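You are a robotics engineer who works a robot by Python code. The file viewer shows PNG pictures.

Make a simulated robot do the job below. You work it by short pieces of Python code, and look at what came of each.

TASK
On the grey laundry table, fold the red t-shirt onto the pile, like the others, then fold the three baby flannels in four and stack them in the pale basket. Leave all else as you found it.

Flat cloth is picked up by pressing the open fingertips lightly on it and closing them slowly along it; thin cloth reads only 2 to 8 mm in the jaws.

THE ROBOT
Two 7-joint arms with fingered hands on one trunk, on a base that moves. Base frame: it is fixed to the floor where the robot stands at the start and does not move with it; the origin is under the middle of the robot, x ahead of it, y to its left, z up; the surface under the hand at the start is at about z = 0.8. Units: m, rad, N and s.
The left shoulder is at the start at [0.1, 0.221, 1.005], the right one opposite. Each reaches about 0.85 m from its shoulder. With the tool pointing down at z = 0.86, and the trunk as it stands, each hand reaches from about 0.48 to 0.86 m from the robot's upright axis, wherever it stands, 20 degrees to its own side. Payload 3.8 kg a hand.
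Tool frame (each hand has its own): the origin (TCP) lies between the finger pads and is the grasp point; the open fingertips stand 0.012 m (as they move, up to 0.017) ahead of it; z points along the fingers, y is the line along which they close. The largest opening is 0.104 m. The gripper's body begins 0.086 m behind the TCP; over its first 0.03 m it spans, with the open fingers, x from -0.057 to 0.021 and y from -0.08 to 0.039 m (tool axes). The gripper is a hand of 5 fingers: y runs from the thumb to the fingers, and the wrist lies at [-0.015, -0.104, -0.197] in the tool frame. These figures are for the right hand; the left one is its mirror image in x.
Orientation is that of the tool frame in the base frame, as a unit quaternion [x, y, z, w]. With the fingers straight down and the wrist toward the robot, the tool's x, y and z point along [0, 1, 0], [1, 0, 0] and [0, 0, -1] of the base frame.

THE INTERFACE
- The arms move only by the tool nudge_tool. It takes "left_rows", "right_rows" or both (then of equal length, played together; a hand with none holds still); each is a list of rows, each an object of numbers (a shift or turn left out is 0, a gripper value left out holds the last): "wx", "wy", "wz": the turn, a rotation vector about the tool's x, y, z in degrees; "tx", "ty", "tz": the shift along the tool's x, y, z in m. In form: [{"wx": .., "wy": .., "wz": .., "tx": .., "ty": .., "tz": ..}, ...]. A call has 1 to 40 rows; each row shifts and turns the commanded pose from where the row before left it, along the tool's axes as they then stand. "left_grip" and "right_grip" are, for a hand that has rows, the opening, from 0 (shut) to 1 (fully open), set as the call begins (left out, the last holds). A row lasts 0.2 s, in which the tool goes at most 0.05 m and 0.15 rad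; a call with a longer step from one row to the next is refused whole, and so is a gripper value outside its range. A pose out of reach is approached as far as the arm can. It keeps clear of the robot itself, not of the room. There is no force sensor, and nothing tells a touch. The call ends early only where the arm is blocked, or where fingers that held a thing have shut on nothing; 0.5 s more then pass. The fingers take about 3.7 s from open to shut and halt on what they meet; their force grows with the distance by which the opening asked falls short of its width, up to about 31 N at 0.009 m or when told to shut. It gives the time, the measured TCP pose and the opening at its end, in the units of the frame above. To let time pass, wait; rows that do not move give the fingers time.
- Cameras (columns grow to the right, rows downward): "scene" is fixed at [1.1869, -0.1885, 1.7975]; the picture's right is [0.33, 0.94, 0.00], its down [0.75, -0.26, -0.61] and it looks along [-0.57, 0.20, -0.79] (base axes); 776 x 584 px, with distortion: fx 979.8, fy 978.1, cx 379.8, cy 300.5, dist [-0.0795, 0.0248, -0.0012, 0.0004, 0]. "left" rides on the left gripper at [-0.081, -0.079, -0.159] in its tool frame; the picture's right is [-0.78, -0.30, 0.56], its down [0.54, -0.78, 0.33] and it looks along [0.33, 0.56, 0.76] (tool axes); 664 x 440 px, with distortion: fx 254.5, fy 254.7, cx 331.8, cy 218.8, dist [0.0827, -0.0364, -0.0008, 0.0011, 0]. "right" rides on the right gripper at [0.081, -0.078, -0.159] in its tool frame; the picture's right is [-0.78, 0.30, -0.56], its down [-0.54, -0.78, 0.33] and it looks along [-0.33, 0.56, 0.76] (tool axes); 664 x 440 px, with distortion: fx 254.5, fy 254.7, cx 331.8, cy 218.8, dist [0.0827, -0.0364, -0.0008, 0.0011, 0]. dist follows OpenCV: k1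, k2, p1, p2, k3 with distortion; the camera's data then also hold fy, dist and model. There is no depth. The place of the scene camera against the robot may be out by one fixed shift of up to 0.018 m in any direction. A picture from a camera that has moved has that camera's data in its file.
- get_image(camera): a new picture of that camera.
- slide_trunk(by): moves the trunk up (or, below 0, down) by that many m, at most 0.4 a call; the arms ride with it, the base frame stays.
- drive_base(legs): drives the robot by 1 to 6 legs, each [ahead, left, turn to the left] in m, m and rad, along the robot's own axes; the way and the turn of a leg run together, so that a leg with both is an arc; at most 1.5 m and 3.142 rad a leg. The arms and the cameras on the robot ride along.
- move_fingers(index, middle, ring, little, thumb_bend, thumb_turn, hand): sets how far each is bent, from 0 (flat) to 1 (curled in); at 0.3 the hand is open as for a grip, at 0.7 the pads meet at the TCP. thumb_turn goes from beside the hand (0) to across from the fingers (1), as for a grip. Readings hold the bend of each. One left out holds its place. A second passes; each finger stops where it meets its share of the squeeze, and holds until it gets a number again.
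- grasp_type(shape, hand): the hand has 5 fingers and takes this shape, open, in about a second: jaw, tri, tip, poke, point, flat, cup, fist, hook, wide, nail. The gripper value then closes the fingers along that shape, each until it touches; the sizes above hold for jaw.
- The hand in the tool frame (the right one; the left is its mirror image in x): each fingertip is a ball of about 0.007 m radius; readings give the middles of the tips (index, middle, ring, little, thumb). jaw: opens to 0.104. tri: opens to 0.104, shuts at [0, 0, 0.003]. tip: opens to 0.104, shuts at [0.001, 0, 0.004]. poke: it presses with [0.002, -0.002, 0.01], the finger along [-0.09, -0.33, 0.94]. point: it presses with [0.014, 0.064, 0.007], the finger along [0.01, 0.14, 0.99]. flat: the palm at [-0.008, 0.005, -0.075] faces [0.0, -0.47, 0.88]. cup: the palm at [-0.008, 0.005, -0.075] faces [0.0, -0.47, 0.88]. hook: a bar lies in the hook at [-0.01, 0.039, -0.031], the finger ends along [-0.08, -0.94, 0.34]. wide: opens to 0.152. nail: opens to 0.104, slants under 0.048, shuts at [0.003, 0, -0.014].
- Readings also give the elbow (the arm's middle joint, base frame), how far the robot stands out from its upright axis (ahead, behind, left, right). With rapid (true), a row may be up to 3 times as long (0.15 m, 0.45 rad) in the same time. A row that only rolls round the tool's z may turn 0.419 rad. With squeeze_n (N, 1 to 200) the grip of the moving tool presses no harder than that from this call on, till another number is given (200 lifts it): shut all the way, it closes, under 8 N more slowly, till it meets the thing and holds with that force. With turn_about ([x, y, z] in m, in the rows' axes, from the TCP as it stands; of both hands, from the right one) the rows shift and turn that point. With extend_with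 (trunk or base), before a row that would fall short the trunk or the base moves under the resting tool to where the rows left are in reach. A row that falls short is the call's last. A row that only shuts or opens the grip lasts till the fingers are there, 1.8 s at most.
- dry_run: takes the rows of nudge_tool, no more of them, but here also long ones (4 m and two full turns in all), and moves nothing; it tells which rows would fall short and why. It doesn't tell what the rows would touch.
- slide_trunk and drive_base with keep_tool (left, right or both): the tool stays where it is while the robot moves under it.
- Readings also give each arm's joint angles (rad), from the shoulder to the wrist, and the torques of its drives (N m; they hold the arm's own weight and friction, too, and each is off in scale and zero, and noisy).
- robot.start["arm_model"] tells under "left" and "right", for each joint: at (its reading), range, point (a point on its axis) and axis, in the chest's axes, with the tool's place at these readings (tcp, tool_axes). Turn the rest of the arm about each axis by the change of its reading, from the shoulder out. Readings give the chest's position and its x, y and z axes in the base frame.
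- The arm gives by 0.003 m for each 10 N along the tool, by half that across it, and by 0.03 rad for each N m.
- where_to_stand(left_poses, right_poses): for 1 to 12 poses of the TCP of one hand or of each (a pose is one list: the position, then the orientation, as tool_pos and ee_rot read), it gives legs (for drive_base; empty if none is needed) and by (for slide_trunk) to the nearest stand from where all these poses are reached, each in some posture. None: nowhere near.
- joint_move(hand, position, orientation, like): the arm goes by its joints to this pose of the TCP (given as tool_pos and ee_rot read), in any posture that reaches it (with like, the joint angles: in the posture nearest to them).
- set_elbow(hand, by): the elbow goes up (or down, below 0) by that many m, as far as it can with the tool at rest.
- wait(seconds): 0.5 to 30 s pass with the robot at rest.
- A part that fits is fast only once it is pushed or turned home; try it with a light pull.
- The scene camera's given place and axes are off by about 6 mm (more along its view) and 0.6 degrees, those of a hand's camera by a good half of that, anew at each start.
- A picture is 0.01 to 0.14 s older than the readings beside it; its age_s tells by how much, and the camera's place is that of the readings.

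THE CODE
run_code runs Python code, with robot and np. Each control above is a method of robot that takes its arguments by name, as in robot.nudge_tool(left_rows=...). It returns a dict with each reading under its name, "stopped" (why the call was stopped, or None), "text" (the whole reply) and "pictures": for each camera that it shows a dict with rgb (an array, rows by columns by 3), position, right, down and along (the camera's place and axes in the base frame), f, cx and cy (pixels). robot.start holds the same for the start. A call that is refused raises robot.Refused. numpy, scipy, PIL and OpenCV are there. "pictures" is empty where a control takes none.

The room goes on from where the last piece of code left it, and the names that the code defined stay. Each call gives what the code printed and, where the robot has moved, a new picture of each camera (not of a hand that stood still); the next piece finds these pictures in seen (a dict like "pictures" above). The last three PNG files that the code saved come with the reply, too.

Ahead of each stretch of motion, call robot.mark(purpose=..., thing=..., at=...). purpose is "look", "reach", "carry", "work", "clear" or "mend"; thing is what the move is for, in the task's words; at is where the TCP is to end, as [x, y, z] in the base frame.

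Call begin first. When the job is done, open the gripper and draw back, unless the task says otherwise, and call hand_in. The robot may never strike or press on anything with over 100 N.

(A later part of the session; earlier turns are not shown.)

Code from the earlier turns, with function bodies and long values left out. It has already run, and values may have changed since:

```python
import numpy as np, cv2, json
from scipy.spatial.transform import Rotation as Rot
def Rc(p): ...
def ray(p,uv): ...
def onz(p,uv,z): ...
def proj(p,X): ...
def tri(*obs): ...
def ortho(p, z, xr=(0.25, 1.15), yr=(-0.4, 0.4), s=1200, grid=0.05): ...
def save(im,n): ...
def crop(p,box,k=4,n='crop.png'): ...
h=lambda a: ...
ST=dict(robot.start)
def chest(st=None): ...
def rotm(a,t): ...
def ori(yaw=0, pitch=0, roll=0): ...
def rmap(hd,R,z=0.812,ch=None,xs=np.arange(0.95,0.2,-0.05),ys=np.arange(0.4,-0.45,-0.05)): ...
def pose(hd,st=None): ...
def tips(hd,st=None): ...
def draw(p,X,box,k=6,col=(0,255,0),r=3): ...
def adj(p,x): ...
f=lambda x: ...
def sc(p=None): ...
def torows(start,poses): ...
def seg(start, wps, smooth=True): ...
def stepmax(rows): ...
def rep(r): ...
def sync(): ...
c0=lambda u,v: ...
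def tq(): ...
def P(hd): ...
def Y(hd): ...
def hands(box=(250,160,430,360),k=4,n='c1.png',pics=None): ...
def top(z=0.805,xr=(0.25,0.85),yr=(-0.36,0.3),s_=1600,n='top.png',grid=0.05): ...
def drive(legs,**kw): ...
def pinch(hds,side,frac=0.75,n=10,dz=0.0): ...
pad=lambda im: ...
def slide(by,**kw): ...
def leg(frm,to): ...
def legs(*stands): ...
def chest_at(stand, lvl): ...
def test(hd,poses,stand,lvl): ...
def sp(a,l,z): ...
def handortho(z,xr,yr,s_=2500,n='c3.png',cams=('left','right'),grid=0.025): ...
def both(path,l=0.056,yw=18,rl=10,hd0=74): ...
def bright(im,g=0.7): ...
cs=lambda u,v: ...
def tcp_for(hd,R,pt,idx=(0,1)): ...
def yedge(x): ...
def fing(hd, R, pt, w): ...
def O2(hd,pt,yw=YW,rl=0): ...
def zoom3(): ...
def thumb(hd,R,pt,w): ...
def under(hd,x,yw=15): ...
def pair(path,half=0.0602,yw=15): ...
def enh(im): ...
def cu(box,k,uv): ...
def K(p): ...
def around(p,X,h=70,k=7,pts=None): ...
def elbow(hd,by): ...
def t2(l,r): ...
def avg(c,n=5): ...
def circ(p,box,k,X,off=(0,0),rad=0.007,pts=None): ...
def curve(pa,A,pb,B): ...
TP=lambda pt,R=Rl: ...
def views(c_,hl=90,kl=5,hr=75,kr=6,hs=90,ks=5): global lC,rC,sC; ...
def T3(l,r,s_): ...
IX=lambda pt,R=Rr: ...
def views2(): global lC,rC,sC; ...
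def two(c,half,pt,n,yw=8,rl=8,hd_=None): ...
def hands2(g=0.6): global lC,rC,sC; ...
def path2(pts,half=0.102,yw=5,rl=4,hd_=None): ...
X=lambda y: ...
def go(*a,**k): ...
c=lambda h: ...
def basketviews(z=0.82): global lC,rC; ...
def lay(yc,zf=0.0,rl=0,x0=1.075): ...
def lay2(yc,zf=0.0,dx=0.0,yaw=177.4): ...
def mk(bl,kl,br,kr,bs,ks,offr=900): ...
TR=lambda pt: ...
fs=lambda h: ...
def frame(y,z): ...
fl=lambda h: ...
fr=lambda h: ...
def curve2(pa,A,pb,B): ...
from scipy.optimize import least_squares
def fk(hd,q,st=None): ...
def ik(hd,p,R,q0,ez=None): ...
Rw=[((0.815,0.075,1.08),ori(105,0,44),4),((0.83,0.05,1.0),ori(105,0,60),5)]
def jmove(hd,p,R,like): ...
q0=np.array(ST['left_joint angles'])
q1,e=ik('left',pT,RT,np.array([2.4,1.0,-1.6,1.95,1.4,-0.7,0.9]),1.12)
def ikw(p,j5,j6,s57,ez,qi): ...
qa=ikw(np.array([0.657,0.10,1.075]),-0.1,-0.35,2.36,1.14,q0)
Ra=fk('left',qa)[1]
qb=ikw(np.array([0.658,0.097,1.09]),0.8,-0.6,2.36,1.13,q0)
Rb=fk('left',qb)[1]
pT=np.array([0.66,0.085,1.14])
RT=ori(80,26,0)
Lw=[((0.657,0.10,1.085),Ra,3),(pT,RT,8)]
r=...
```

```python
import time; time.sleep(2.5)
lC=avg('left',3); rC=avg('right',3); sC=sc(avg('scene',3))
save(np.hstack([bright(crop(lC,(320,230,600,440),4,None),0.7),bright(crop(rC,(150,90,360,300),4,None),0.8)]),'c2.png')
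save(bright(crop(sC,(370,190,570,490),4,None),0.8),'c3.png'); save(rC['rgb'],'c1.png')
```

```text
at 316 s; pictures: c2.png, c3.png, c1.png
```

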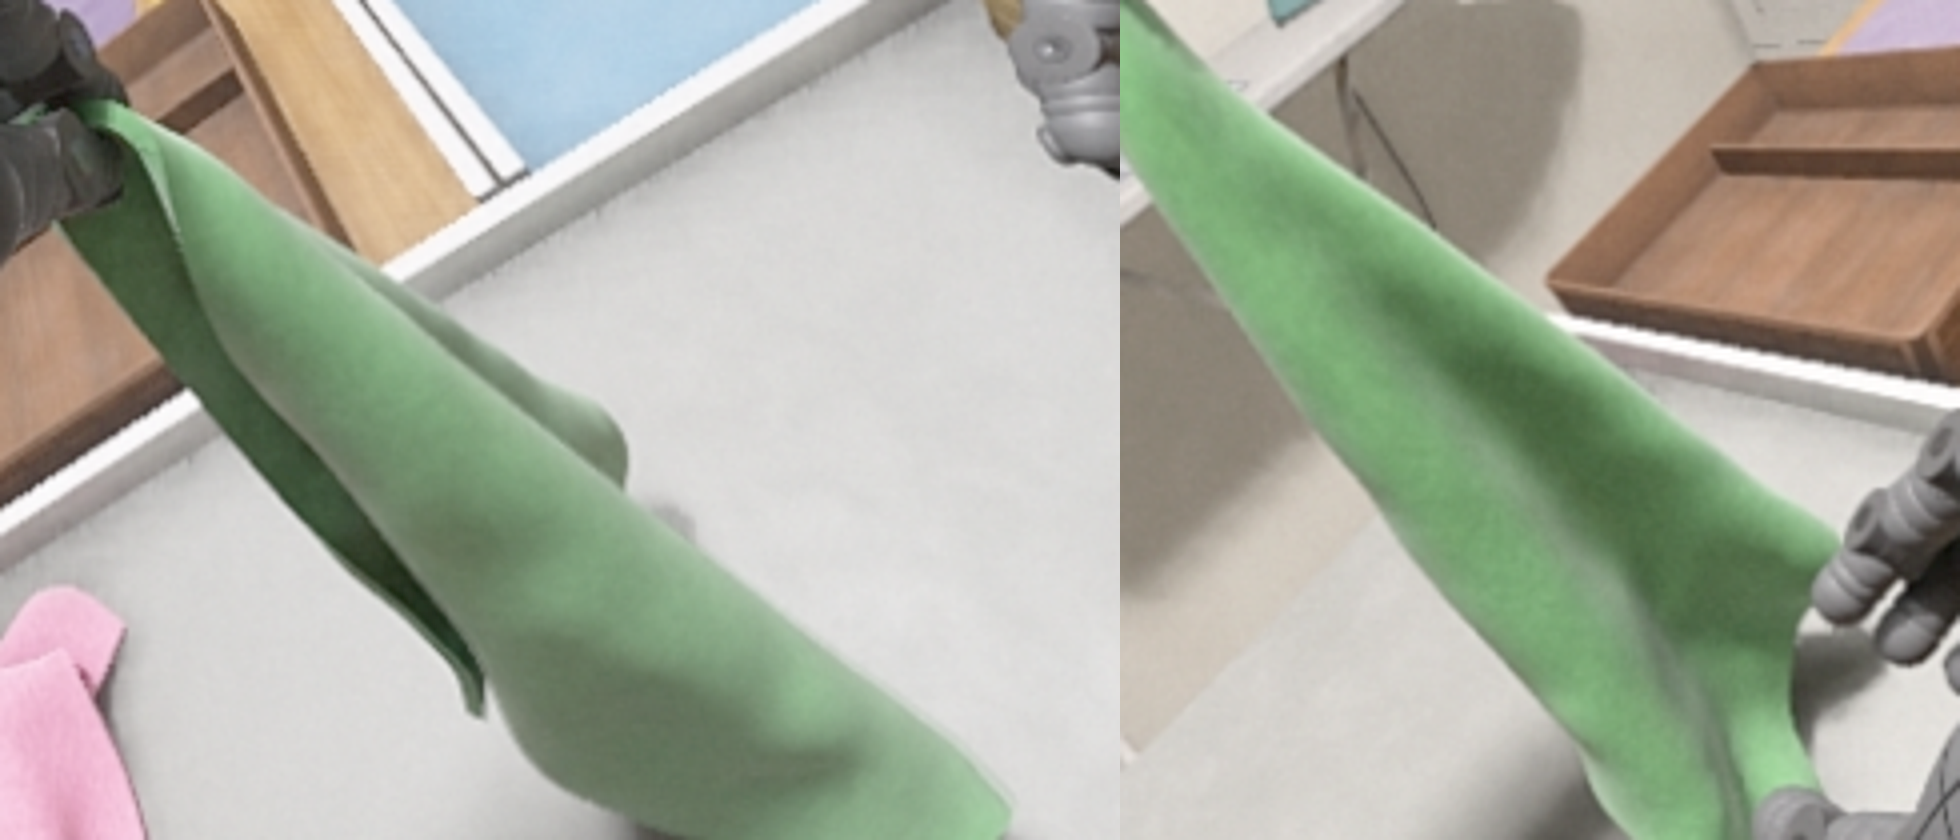

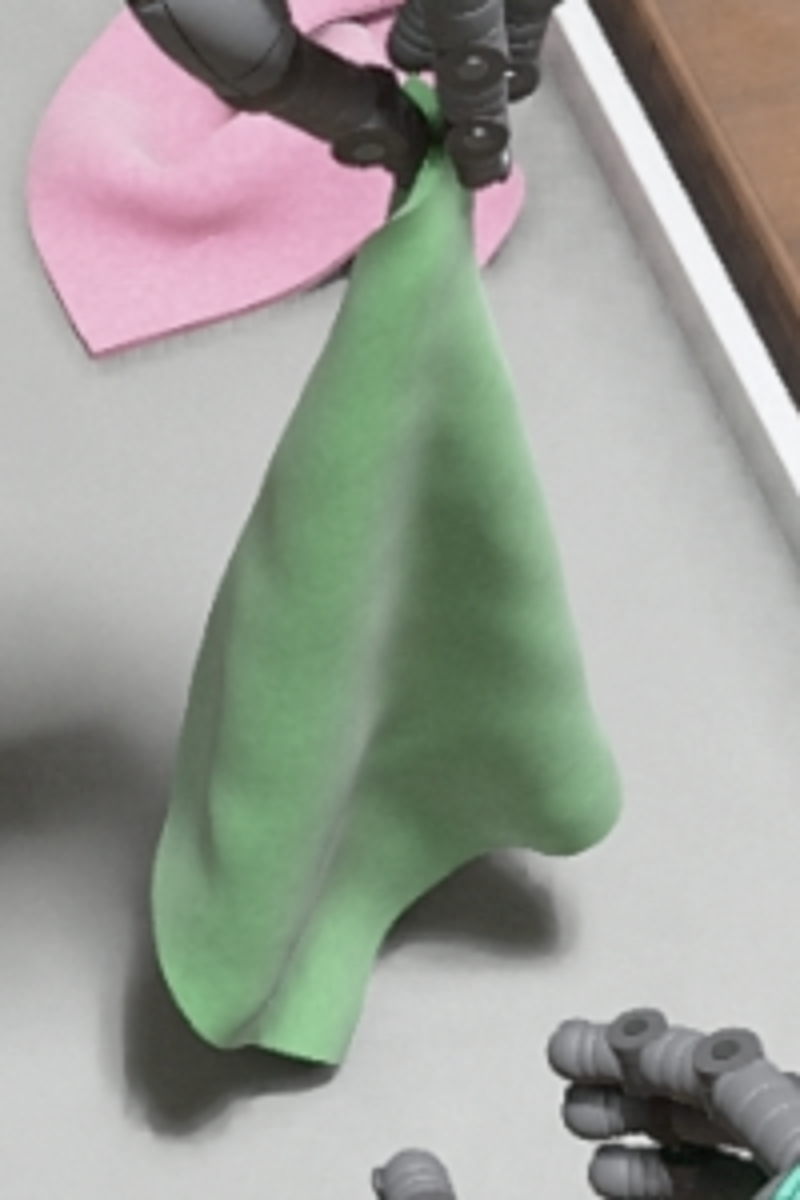

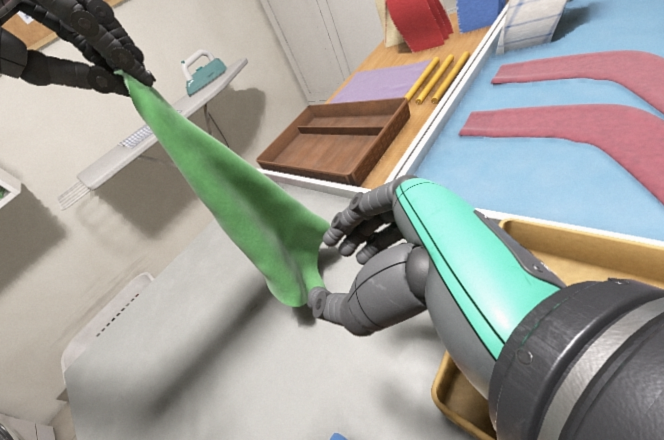

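```python
print('G left-cam ray pts'); 
for z in(0.93,0.91,0.89): 
    X=onz(lC,(440,408),z); print(z,np.round(X,3),np.linalg.norm(np.ravel(X)-P('left')).round(3))
print(np.round(lC['position'],3))
print('F',tri((lC,(573,433)),(sC,(455,456))))
for yw,pt,p in((165,-5,(0.60,0.07,1.145)),(175,-15,(0.60,0.07,1.145)),(200,-20,(0.57,0.09,1.07)),(200,-30,(0.57,0.04,0.83)),(215,-30,(0.57,0.04,0.83)),(230,-30,(0.57,0.04,0.83))):
    for ez in (None,):
        q,e=ik('left',np.array(p),ori(yw,pt,0),np.array([2.4,0.6,-1.4,1.7,1.3,-1.5,2.6]),ez); print(yw,pt,p,q.round(2),round(e,4),fk('left',q)[2][3].round(3))
Lw=[((0.60,0.07,1.145),ori(165,-5,0),13)]
r=go(left=Lw,dry=True)
```

```text
G left-cam ray pts
0.93 [[0.628 0.067 0.93 ]] 0.213
0.91 [[0.622 0.076 0.91 ]] 0.233
0.89 [[0.617 0.084 0.89 ]] 0.254
[ 0.717 -0.068  1.248]
F (array([0.7171, 0.053 , 0.8073]), [0.0127, 0.0127])
165 -5 (0.6, 0.07, 1.145) [ 2.84  0.02 -2.3   0.79  2.07 -2.01  1.7 ] 0.0 [ 0.516 -0.226  1.229]
175 -15 (0.6, 0.07, 1.145) [ 2.85 -0.04 -2.57  0.67  2.43 -2.01  1.77] 0.0054 [ 0.528 -0.226  1.228]
200 -20 (0.57, 0.09, 1.07) [ 2.69  0.22 -2.23  0.88  2.21 -2.01  2.38] 0.0 [ 0.462 -0.196  1.2  ]
200 -30 (0.57, 0.04, 0.83) [ 2.06  0.81 -1.64  1.74  1.66 -1.72  2.9 ] 0.0 [ 0.312 -0.184  1.039]
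215 -30 (0.57, 0.04, 0.83) [ 2.66  0.55 -2.42  1.74  2.17 -1.28  3.  ] 0.0 [ 0.365 -0.206  1.168]
230 -30 (0.57, 0.04, 0.83) [ 2.72  0.44 -2.57  1.66  2.42 -1.24  3.  ] 0.1237 [ 0.392 -0.206  1.186]
{'left_rows': array([0.005, 0.12 ])}
every row is in reach
left fingertips at the last pose, as now bent (base frame): [[0.599, 0.076, 1.141], [0.595, 0.061, 1.141], [0.595, 0.042, 1.145], [0.587, 0.028, 1.159], [0.607, 0.067, 1.143]]
at 316 s; pictures: scene
```

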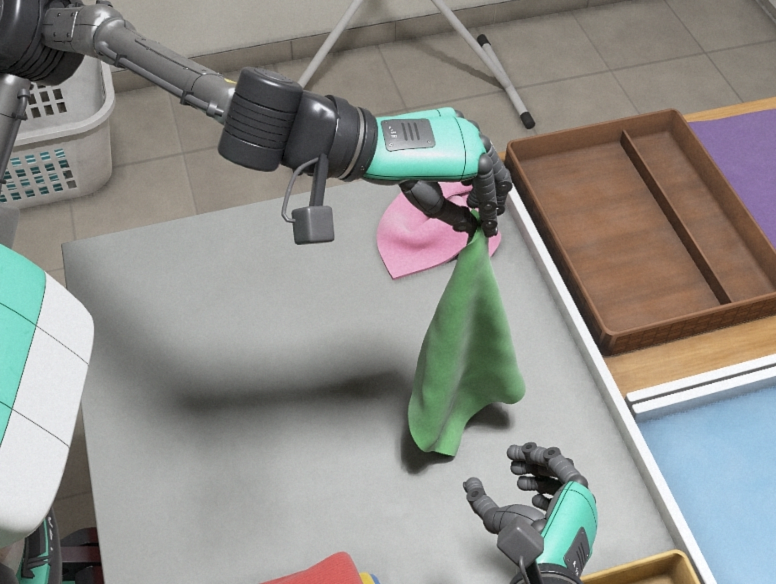

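```python
pT=(0.615,0.075,1.145)
for R_ in (ori(165,0,-20),ori(170,-5,-25)):
    q,e=ik('left',np.array(pT),R_,np.array([2.6,0.5,-1.6,1.5,1.6,-1.5,2.2]),None); print(q.round(2),e,fk('left',q)[2][[3,5]].round(3))
Lw=[(pT,ori(168,-3,-22),14)]
r=go(left=Lw,dry=True)
if 'every row is in reach' in r['text']:
    robot.mark(purpose='work',thing='green flannel',at=list(pT))
    r=go(left=Lw); print(ST['left_joint angles'],ST['left_elbow'])
    time.sleep(2.5)
    lC=avg('left',1); rC=avg('right',1); sC=sc()
    save(np.hstack([bright(crop(lC,(280,210,580,440),4,None),0.7),bright(crop(rC,(110,70,370,300),4,None),0.8)]),'c2.png')
```

```text
[ 2.73  0.29 -1.8   1.25  1.56 -2.    2.16] 3.7279484697375276e-06 [[ 0.444 -0.213  1.214]
 [ 0.695 -0.031  1.325]]
[ 2.73  0.33 -1.78  1.29  1.59 -1.98  2.33] 3.0553432946176623e-06 [[ 0.433 -0.214  1.212]
 [ 0.686 -0.036  1.326]]
{'left_rows': array([0.003, 0.112])}
every row is in reach
left fingertips at the last pose, as now bent (base frame): [[0.613, 0.083, 1.144], [0.61, 0.068, 1.138], [0.612, 0.049, 1.135], [0.604, 0.03, 1.142], [0.622, 0.074, 1.143]]
t 319.3 stopped None base [0.7074, -0.5265, 1.525]
  left [0.6153 0.0739 1.146 ] dev mm [ 0.3 -1.1  1. ] deg [-0.4  0.3  0.2] w 0.0 [0.69, 0.7, 0.72, 0.72, 0.7, 1.0]
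  right [0.8299 0.0494 1.0003] dev mm [-0.1 -0.6  0.3] deg [ 0.   0.2 -0.2] w 0.0345 [0.57, 0.57, 0.57, 0.57, 0.57, 1.0]
[2.721, 0.3, -1.77, 1.234, 1.573, -2.018, 2.234] [0.4431, -0.2111, 1.2111]
at 321 s; pictures: scene, left
```

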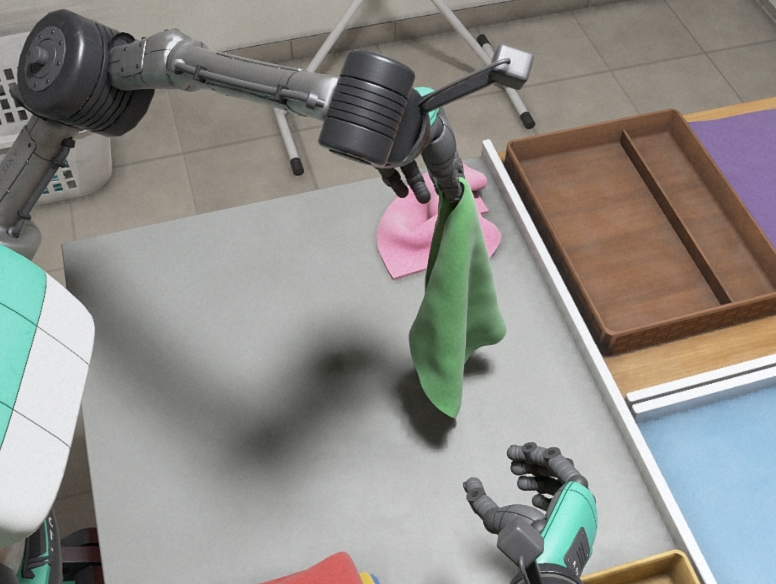

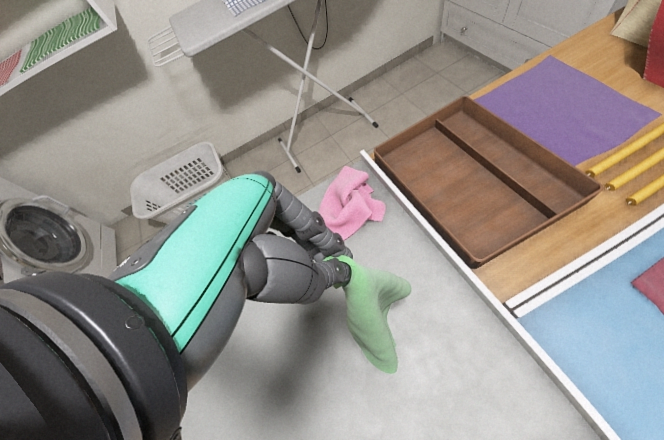

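```python
time.sleep(2.5)
lC=avg('left',2); rC=avg('right',2); sC=sc()
save(np.hstack([bright(crop(lC,(310,230,440,390),6,None),0.8),bright(crop(rC,(110,60,350,300),4,None),0.8)]),'c2.png')
save(bright(crop(sC,(370,150,550,450),4,None),0.8),'c3.png')
```

```text
at 321 s; pictures: c2.png, c3.png
```

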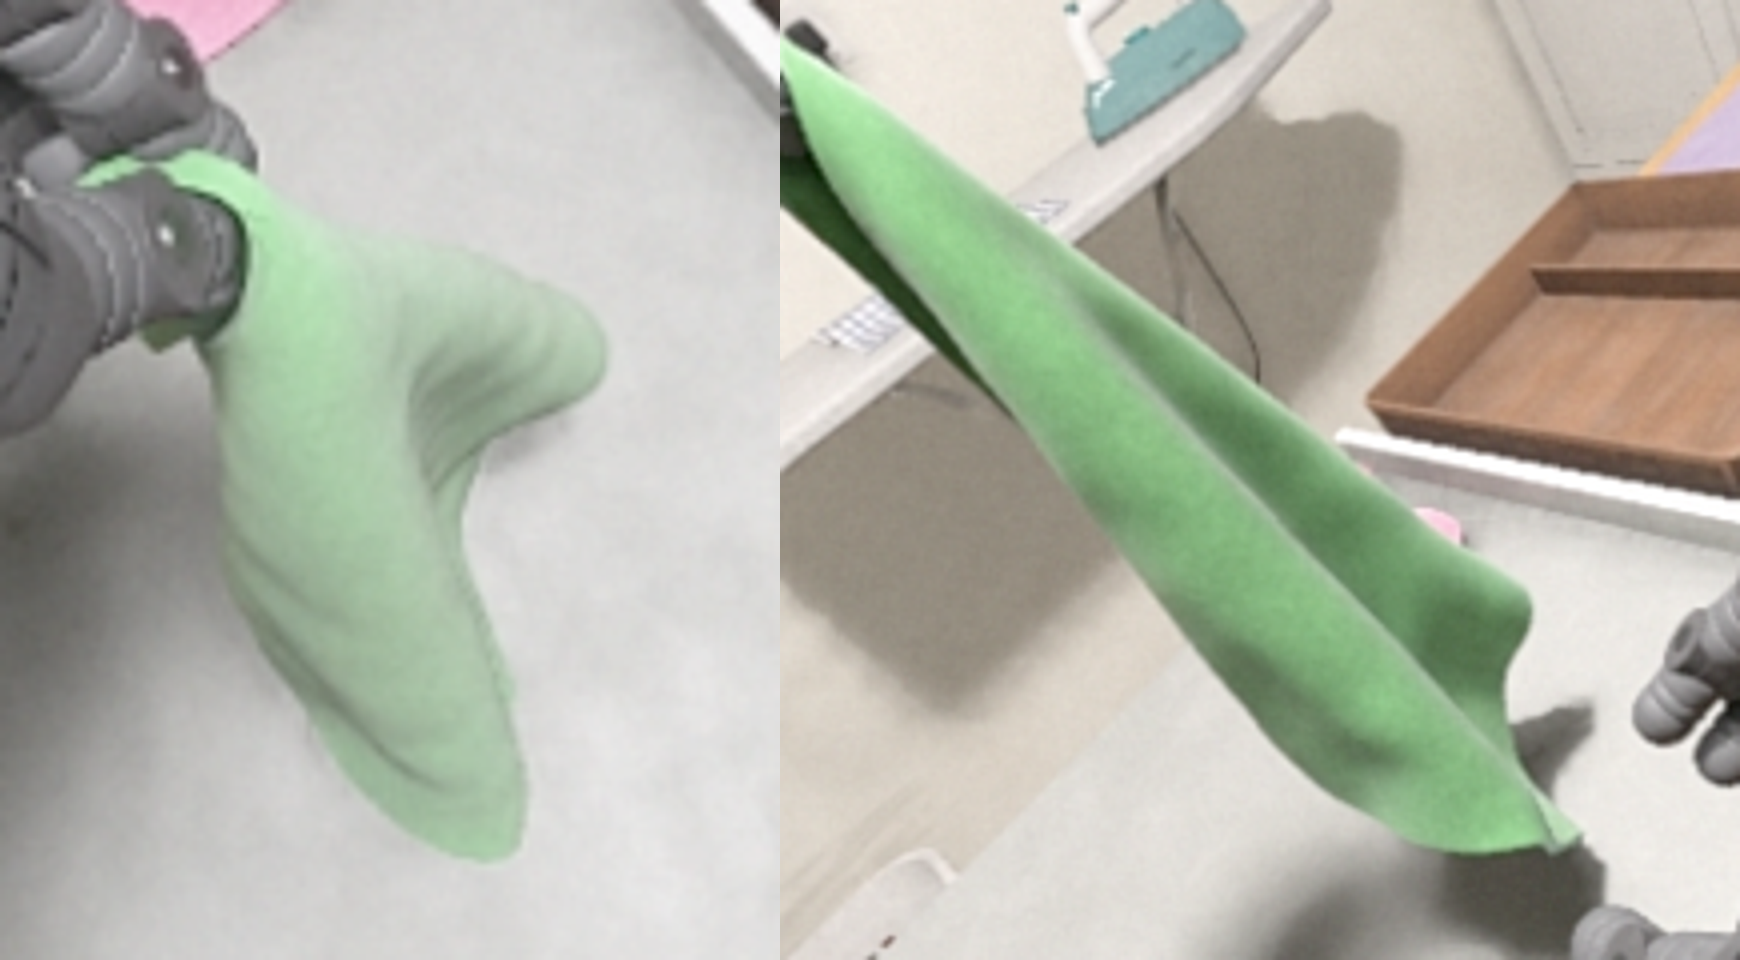

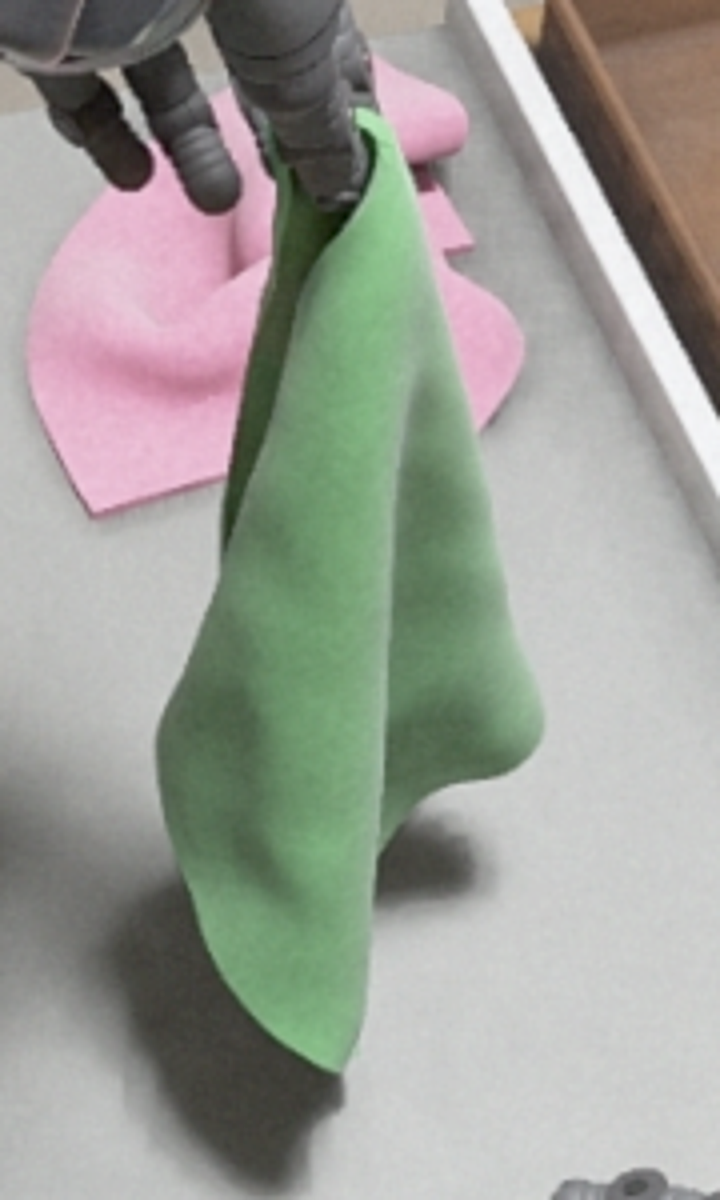

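```python
s_a=sC
r=robot.wait(seconds=2.0); ST.update({k:v for k,v in r.items() if k!='pictures'})
sC=sc(); lC=avg('left',1); rC=avg('right',1)
save(np.hstack([bright(crop(s_a,(370,150,550,450),3,None),0.8),bright(crop(sC,(370,150,550,450),3,None),0.8)]),'c3.png')
```

```text
at 323 s; pictures: scene, c3.png
```

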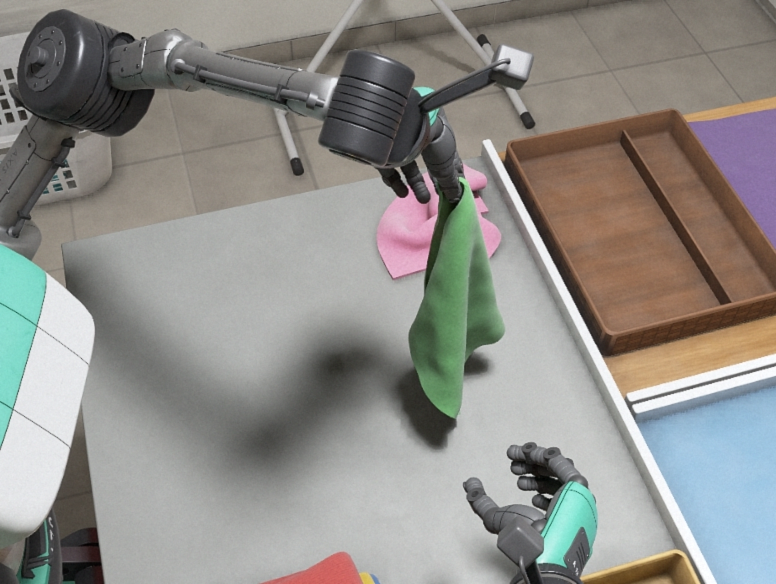

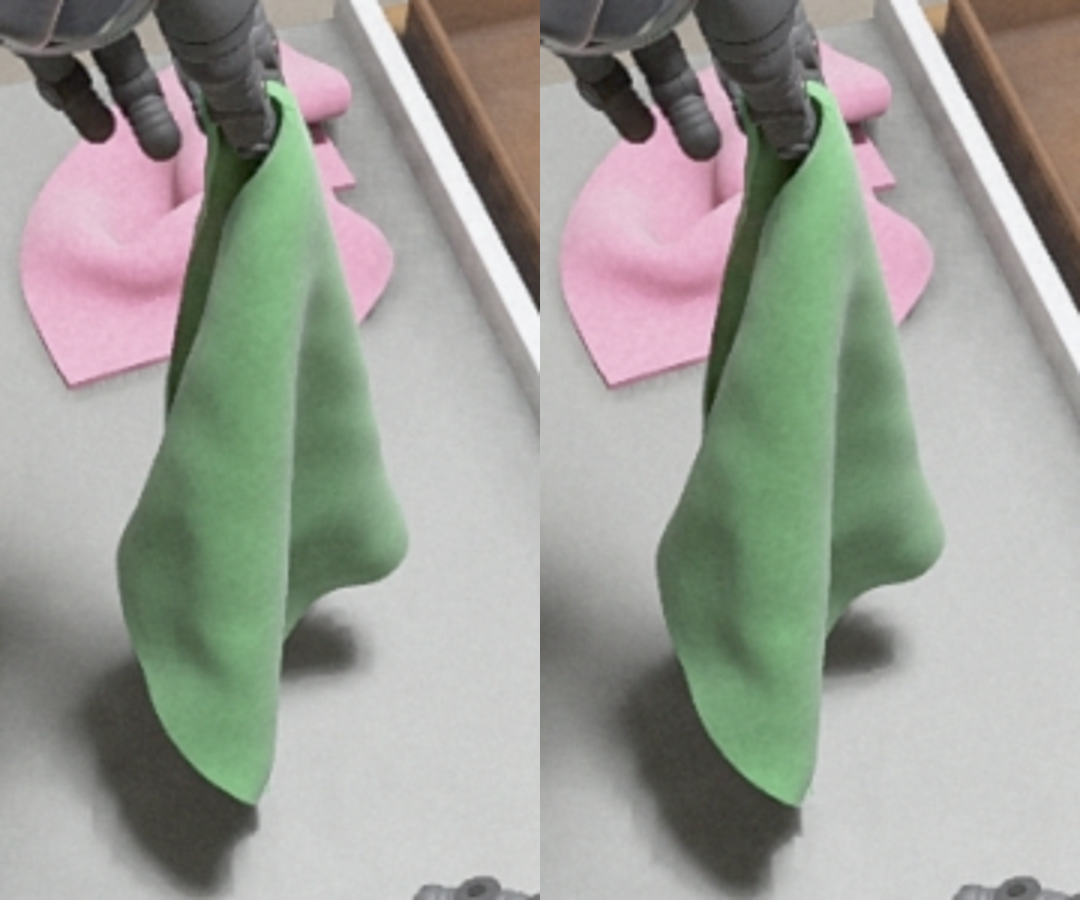

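```python
print(tri((lC,(391.7,373)),(sC,(455.5,418)),(rC,(304,272))))
print(tri((sC,(455.5,418)),(rC,(304,272))),tri((lC,(391.7,373)),(rC,(304,272))))
print('far lobe',tri((lC,(410,288)),(sC,(505,335)),(rC,(297,212))))
print(proj(sC,tips('left')).round(0),proj(rC,tips('left')).round(0))
```

```text
(array([0.698 , 0.0653, 0.8697]), [0.0088, 0.0043, 0.0052])
(array([0.7053, 0.0672, 0.8774]), [0.0014, 0.0014]) (array([0.6962, 0.064 , 0.8701]), [0.0069, 0.0069])
far lobe (array([0.6168, 0.1587, 0.8779]), [0.0048, 0.0055, 0.0029])
[[455. 185.]
 [437. 191.]
 [418. 198.]
 [398. 193.]
 [448. 194.]] [[106.  87.]
 [ 97. 104.]
 [ 81. 118.]
 [ 53. 124.]
 [100.  93.]]
at 323 s; pictures: none, as the robot has not moved
```

```python
robot.mark(purpose='work',thing='green flannel',at=[0.615,0.075,1.195])
r=slide(0.05)
print(ST['left_joint angles'],ST['left_elbow'])
time.sleep(2.5)
sC=sc(); lC=avg('left',1); rC=avg('right',1)
save(np.hstack([bright(crop(lC,(290,220,460,400),5,None),0.8),bright(crop(rC,(90,60,330,285),4,None),0.8)]),'c2.png')
save(bright(crop(sC,(370,120,550,420),4,None),0.8),'c3.png')
```

```text
t 324.6 stopped None base [0.7075, -0.5264, 1.525]
  left [0.6153 0.0754 1.1945] dev mm [0. 0. 0.] deg [0. 0. 0.] w 0.0 [0.69, 0.7, 0.72, 0.72, 0.7, 1.0]
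  right [0.8302 0.0508 1.0496] dev mm [0. 0. 0.] deg [0. 0. 0.] w 0.0345 [0.57, 0.57, 0.57, 0.57, 0.57, 1.0]
 chest [0.7113, -0.4821, 1.0734] [[0.0409, 0.9696, -0.2414], [-0.9991, 0.0422, 0.0], [0.0102, 0.2412, 0.9704]] [-0.152, 0.305] [0.65, 0.36, 0.35, 0.5]
[2.564, 0.281, -1.731, 1.178, 1.489, -2.004, 2.208] [0.4479, -0.2189, 1.2569]
at 328 s; pictures: scene, right, left, c2.png, c3.png
```

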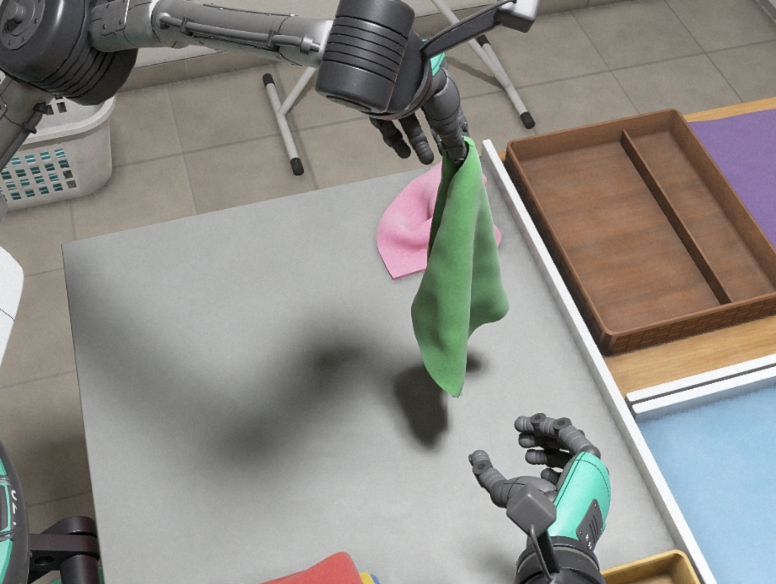

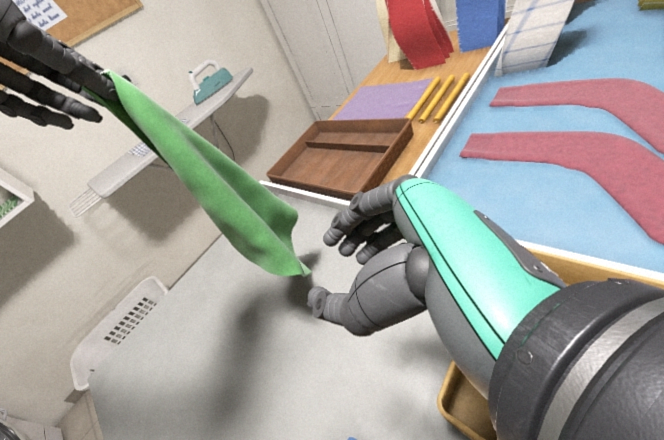

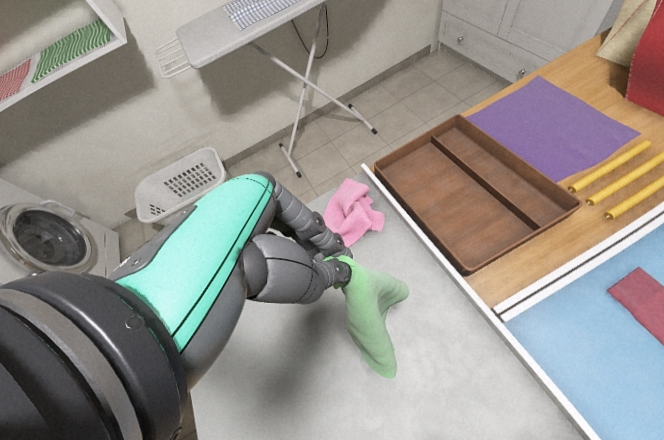

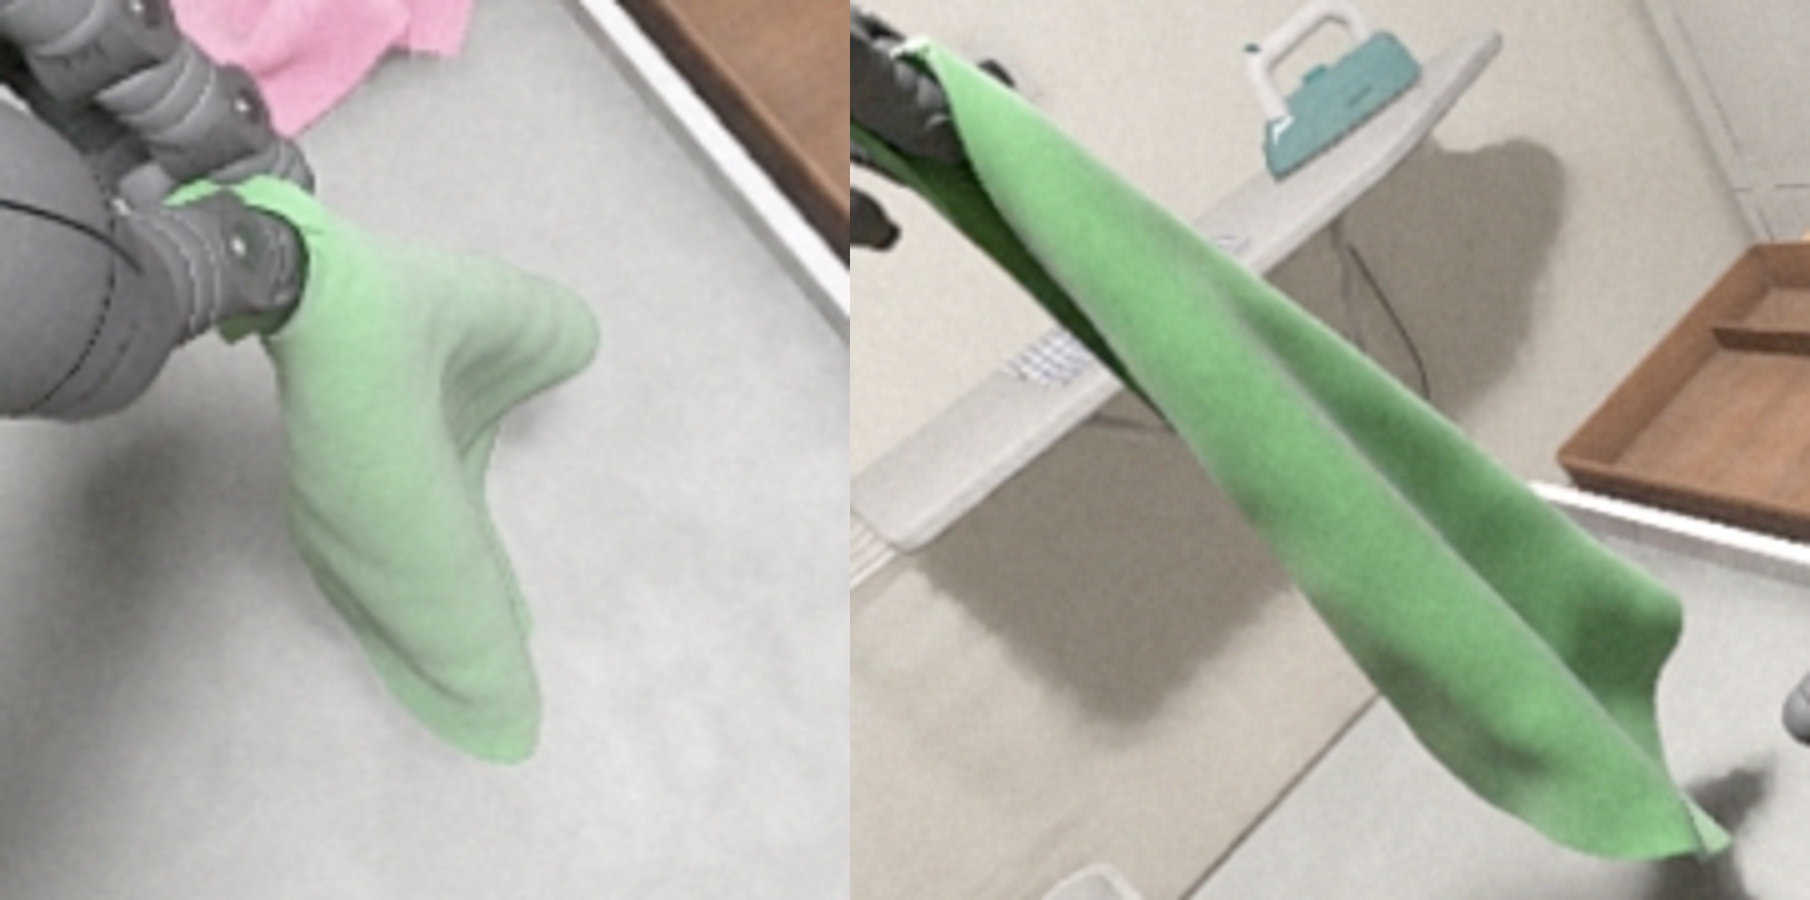

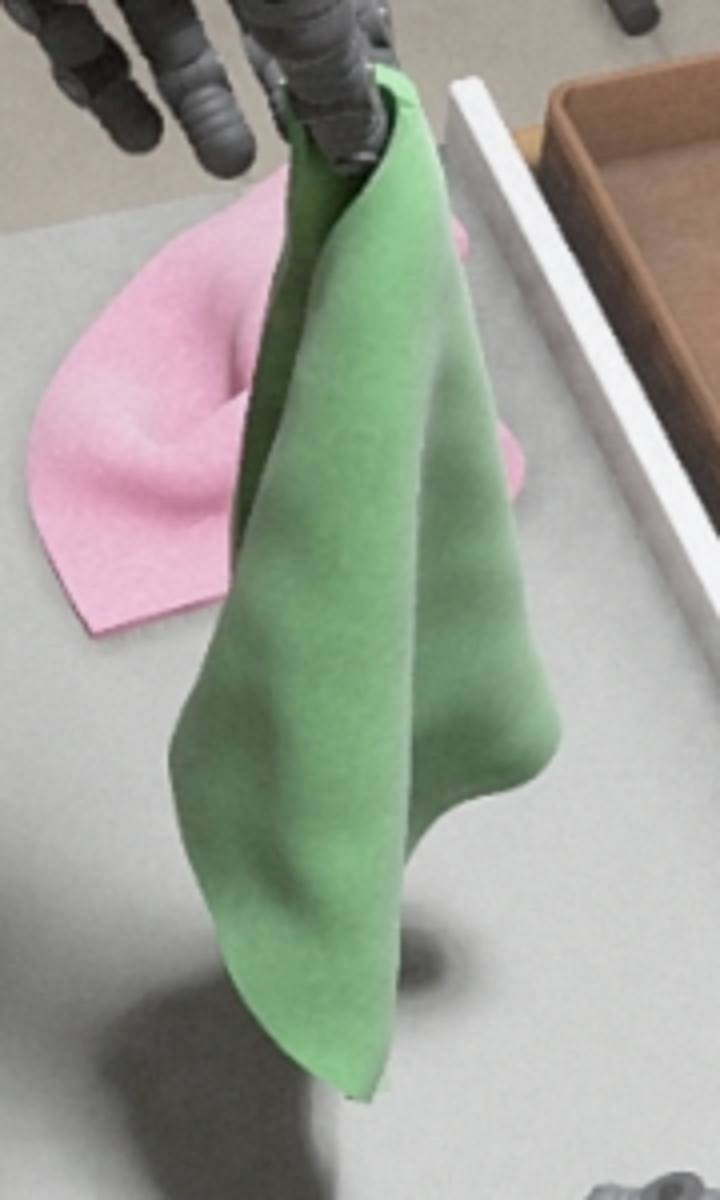

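```python
print(ST['right_joint angles'],ST['right_elbow'])
for R_,p in ((ori(20,-10,78),(0.635,-0.04,1.03)),(ori(30,-10,70),(0.635,-0.04,1.03)),(ori(20,-10,78),(0.61,0.05,0.97))):
    p=np.array(p); print('z',R_[:,2].round(2),'y',R_[:,1].round(2),'cam',(p+R_@[0.081,-0.078,-0.159]).round(2))
    for ez in(0.98,1.06,1.12):
        q,e=ik('right',p,R_,np.array(ST['right_joint angles']),ez); print(ez,q.round(2),round(e,4),fk('right',q)[2][[3,5]].round(2).tolist())
Rw=[((0.745,-0.03,1.04),ori(65,-5,68),6),((0.64,-0.04,1.03),ori(25,-10,75),6)]
r=go(right=Rw,dry=True)
```

```text
[1.267, 0.819, -0.6, 1.651, 1.822, -1.121, 0.658] [1.1429, -0.2693, 0.9751]
z [-0.37  0.91 -0.2 ] y [ 0.93  0.34 -0.17] cam [ 0.63 -0.19  1.15]
0.98 [ 1.31  0.1  -1.31  2.16 -0.31 -2.01  2.82] 0.2023 [[0.95, -0.19, 0.93], [0.65, -0.26, 1.06]]
1.06 [ 1.58  0.19 -1.41  2.19  0.05 -2.01  3.  ] 0.2464 [[0.97, -0.17, 1.0], [0.66, -0.25, 1.07]]
1.12 [ 1.67  0.2  -1.43  2.18  0.17 -2.01  3.  ] 0.2744 [[0.97, -0.16, 1.03], [0.66, -0.25, 1.08]]
z [-0.52  0.78 -0.34] y [ 0.85  0.49 -0.17] cam [ 0.65 -0.17  1.17]
0.98 [ 1.53  0.19 -1.3   2.2   0.15 -2.01  2.89] 0.0948 [[0.97, -0.17, 0.99], [0.67, -0.25, 1.09]]
1.06 [ 1.7   0.2  -1.38  2.18  0.34 -2.01  3.  ] 0.0819 [[0.98, -0.16, 1.04], [0.66, -0.25, 1.1]]
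1.12 [ 1.77  0.2  -1.4   2.16  0.43 -2.01  3.  ] 0.1161 [[0.97, -0.16, 1.06], [0.66, -0.25, 1.11]]
z [-0.37  0.91 -0.2 ] y [ 0.93  0.34 -0.17] cam [ 0.6  -0.1   1.09]
0.98 [ 1.42 -0.03 -1.4   1.7  -0.15 -1.94  3.  ] 0.028 [[0.91, -0.18, 0.96], [0.58, -0.17, 1.02]]
1.06 [ 1.51 -0.02 -1.45  1.7  -0.03 -1.95  3.  ] 0.1012 [[0.91, -0.17, 0.98], [0.58, -0.17, 1.03]]
1.12 [ 1.58 -0.01 -1.48  1.7   0.07 -1.95  3.  ] 0.158 [[0.91, -0.17, 1.0], [0.59, -0.16, 1.03]]
{'right_rows': array([0.023, 0.121])}
every row is in reach
right fingertips at the last pose, as now bent (base frame): [[0.66, -0.026, 1.031], [0.659, -0.031, 1.015], [0.66, -0.04, 0.999], [0.668, -0.053, 0.988], [0.616, -0.049, 1.034]]
at 331 s; pictures: scene
```

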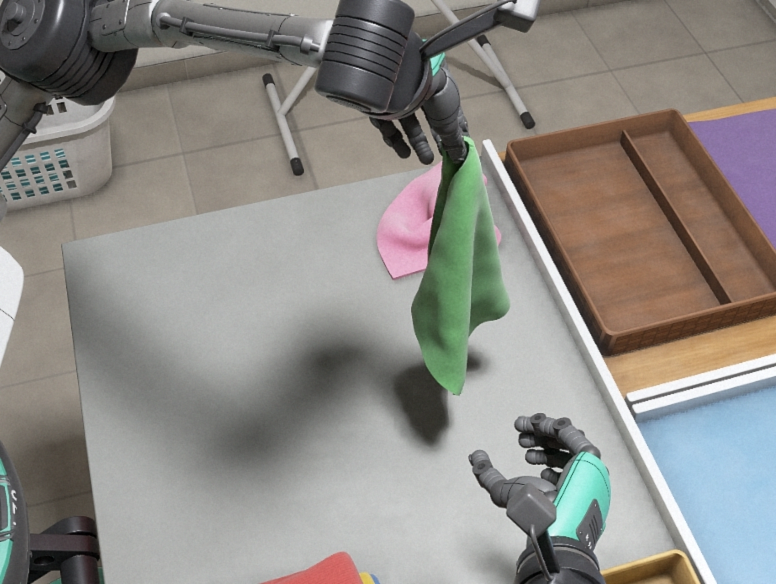

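```python
R_=ori(38,-5,70); p=np.array((0.655,-0.035,1.04)); print('z',R_[:,2].round(2),'y',R_[:,1].round(2),'cam',(p+R_@[0.081,-0.078,-0.159]).round(2))
for ez in(0.98,1.06,1.12):
    q,e=ik('right',p,R_,np.array(ST['right_joint angles']),ez); print(ez,q.round(2),round(e,4),fk('right',q)[2][[3,5]].round(2).tolist())
Rw=[((0.755,-0.025,1.045),ori(72,-2,65),5),(p,R_,5)]
r=go(right=Rw,dry=True)
if 'every row is in reach' in r['text']:
    robot.mark(purpose='reach',thing='green flannel',at=list(p))
    r=go(right=Rw); print(ST['right_joint angles'],ST['right_elbow'])
    sC=sc(); lC=avg('left',1); rC=avg('right',2)
    save(bright(crop(rC,(100,20,400,340),4,None),0.7),'c2.png')
```

```text
z [-0.6   0.72 -0.34] y [ 0.79  0.61 -0.09] cam [ 0.68 -0.17  1.18]
0.98 [ 1.49  0.25 -1.23  2.26  0.11 -1.98  2.7 ] 0.0 [[0.99, -0.18, 0.98], [0.69, -0.25, 1.1]]
1.06 [ 1.79  0.33 -1.42  2.26  0.37 -1.91  2.98] 0.0 [[1.01, -0.17, 1.06], [0.69, -0.25, 1.1]]
1.12 [ 1.89  0.34 -1.47  2.26  0.48 -1.87  3.  ] 0.0529 [[1.02, -0.17, 1.09], [0.7, -0.24, 1.11]]
{'right_rows': array([0.025, 0.121])}
every row is in reach
right fingertips at the last pose, as now bent (base frame): [[0.671, -0.017, 1.043], [0.673, -0.022, 1.027], [0.678, -0.03, 1.012], [0.69, -0.042, 1.002], [0.634, -0.049, 1.041]]
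t 333.2 stopped None base [0.7074, -0.5265, 1.525]
  left [0.6151 0.0745 1.196 ] dev mm [-0.2 -0.9  1.5] deg [ 0.2 -0.   0. ] w 0.0 [0.69, 0.7, 0.72, 0.72, 0.7, 1.0]
  right [ 0.6545 -0.0363  1.04  ] dev mm [-0.5 -1.3  0. ] deg [ 0.4  0.1 -0.2] w 0.0345 [0.57, 0.57, 0.57, 0.57, 0.57, 1.0]
[1.388, 0.215, -1.18, 2.264, 0.003, -1.986, 2.604] [0.981, -0.1859, 0.9538]
at 334 s; pictures: scene, right, c2.png
```

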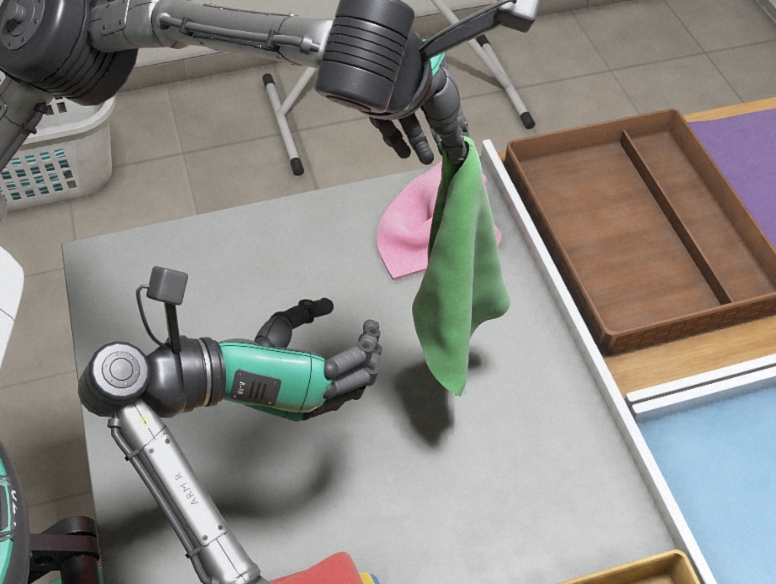

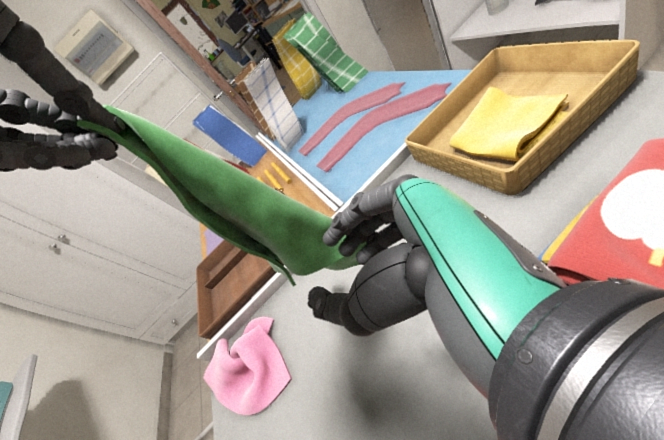

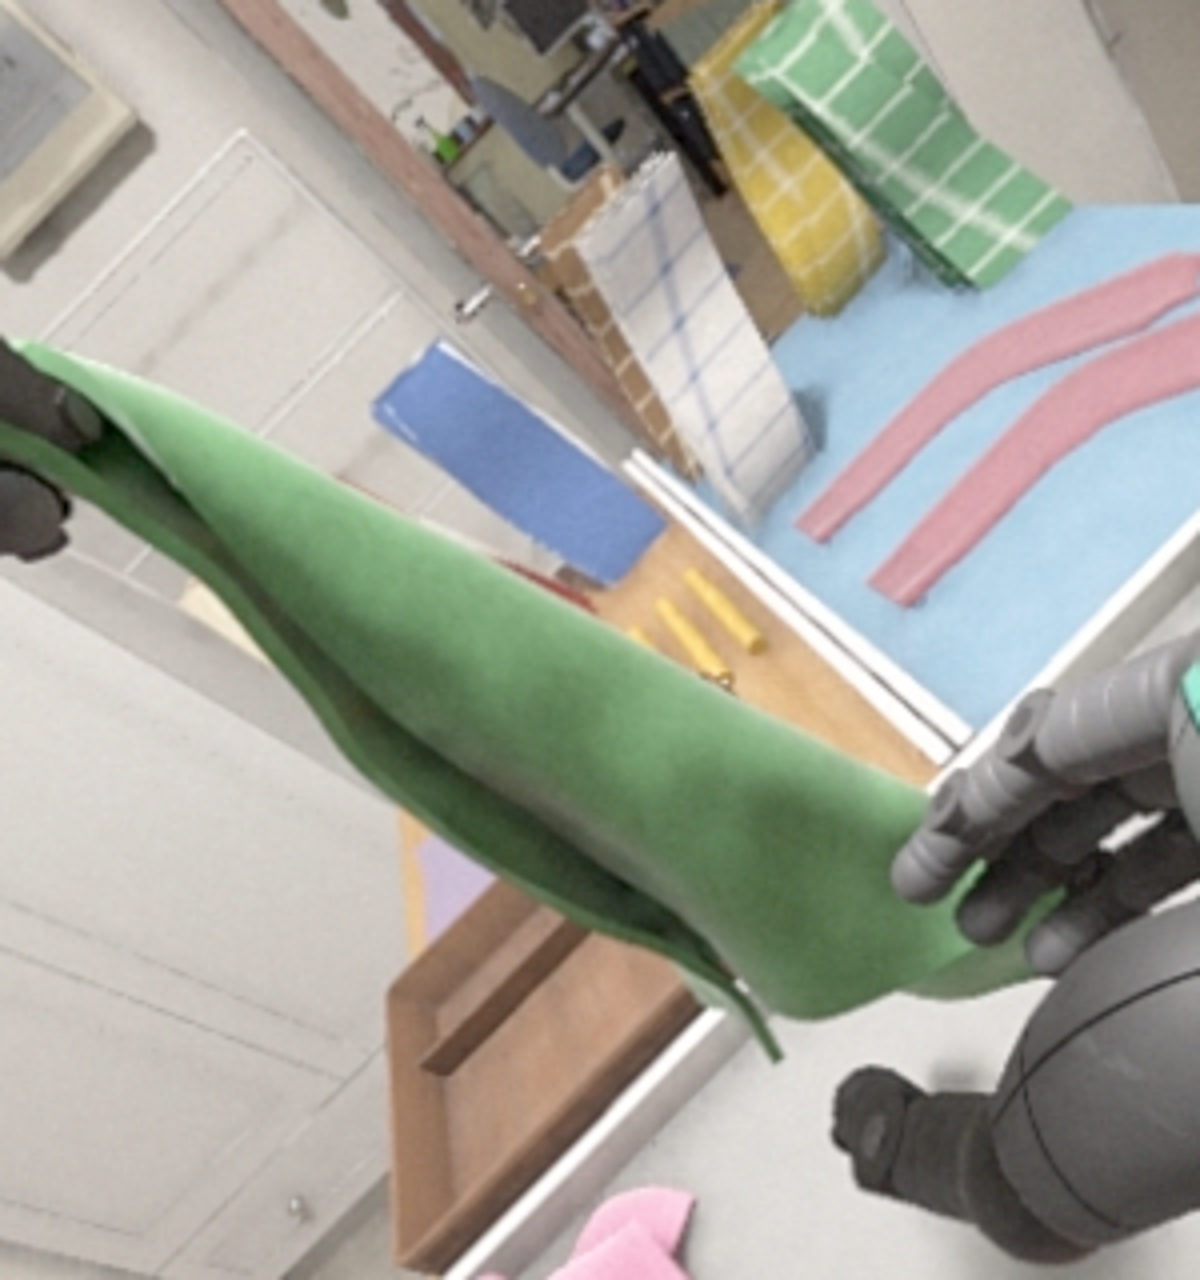

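```python
sC=sc(avg('scene',3)); rC=avg('right',3); lC=avg('left',3)
save(bright(crop(sC,(390,120,530,400),5,None),0.8),'c3.png')
save(np.hstack([bright(crop(rC,(60,90,350,320),5,None),0.6),]),'c2.png')
save(bright(crop(lC,(300,230,430,390),7,None),0.8),'c1.png')
print('right sees left tips',proj(rC,tips('left')).round(0).tolist()); print('scene left tips',proj(sC,tips('left')).round(0).tolist()); print('scene right tips',proj(sC,tips('right')).round(0).tolist()); print('right own',proj(rC,tips('right')).round(0).tolist())
o=np.array(rC['position']); d=ray(rC,(294.5,285))[0]
for t in np.arange(0.26,0.38,0.02):
    X=o+t*d; print(round(t,2),X.round(3),np.linalg.norm(X-P('left')).round(3),proj(sC,X).round(0),proj(lC,X).round(0))
```

```text
right sees left tips [[88.0, 125.0], [90.0, 140.0], [87.0, 146.0], [57.0, 151.0], [92.0, 120.0]]
scene left tips [[459.0, 145.0], [441.0, 152.0], [421.0, 160.0], [400.0, 154.0], [452.0, 154.0]]
scene right tips [[372.0, 325.0], [367.0, 339.0], [361.0, 354.0], [354.0, 373.0], [327.0, 305.0]]
right own [[327.0, 237.0], [344.0, 249.0], [363.0, 257.0], [386.0, 260.0], [314.0, 300.0]]
0.26 [0.613 0.012 1.008] 0.197 [[381. 293.]] [[324. 333.]]
0.28 [0.608 0.027 0.995] 0.205 [[393. 294.]] [[333. 324.]]
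0.3 [0.603 0.041 0.982] 0.216 [[404. 294.]] [[341. 316.]]
0.32 [0.598 0.056 0.969] 0.227 [[415. 294.]] [[349. 309.]]
0.34 [0.593 0.07  0.956] 0.24 [[425. 294.]] [[356. 303.]]
0.36 [0.588 0.084 0.943] 0.253 [[436. 295.]] [[363. 297.]]
at 334 s; pictures: c3.png, c2.png, c1.png
```

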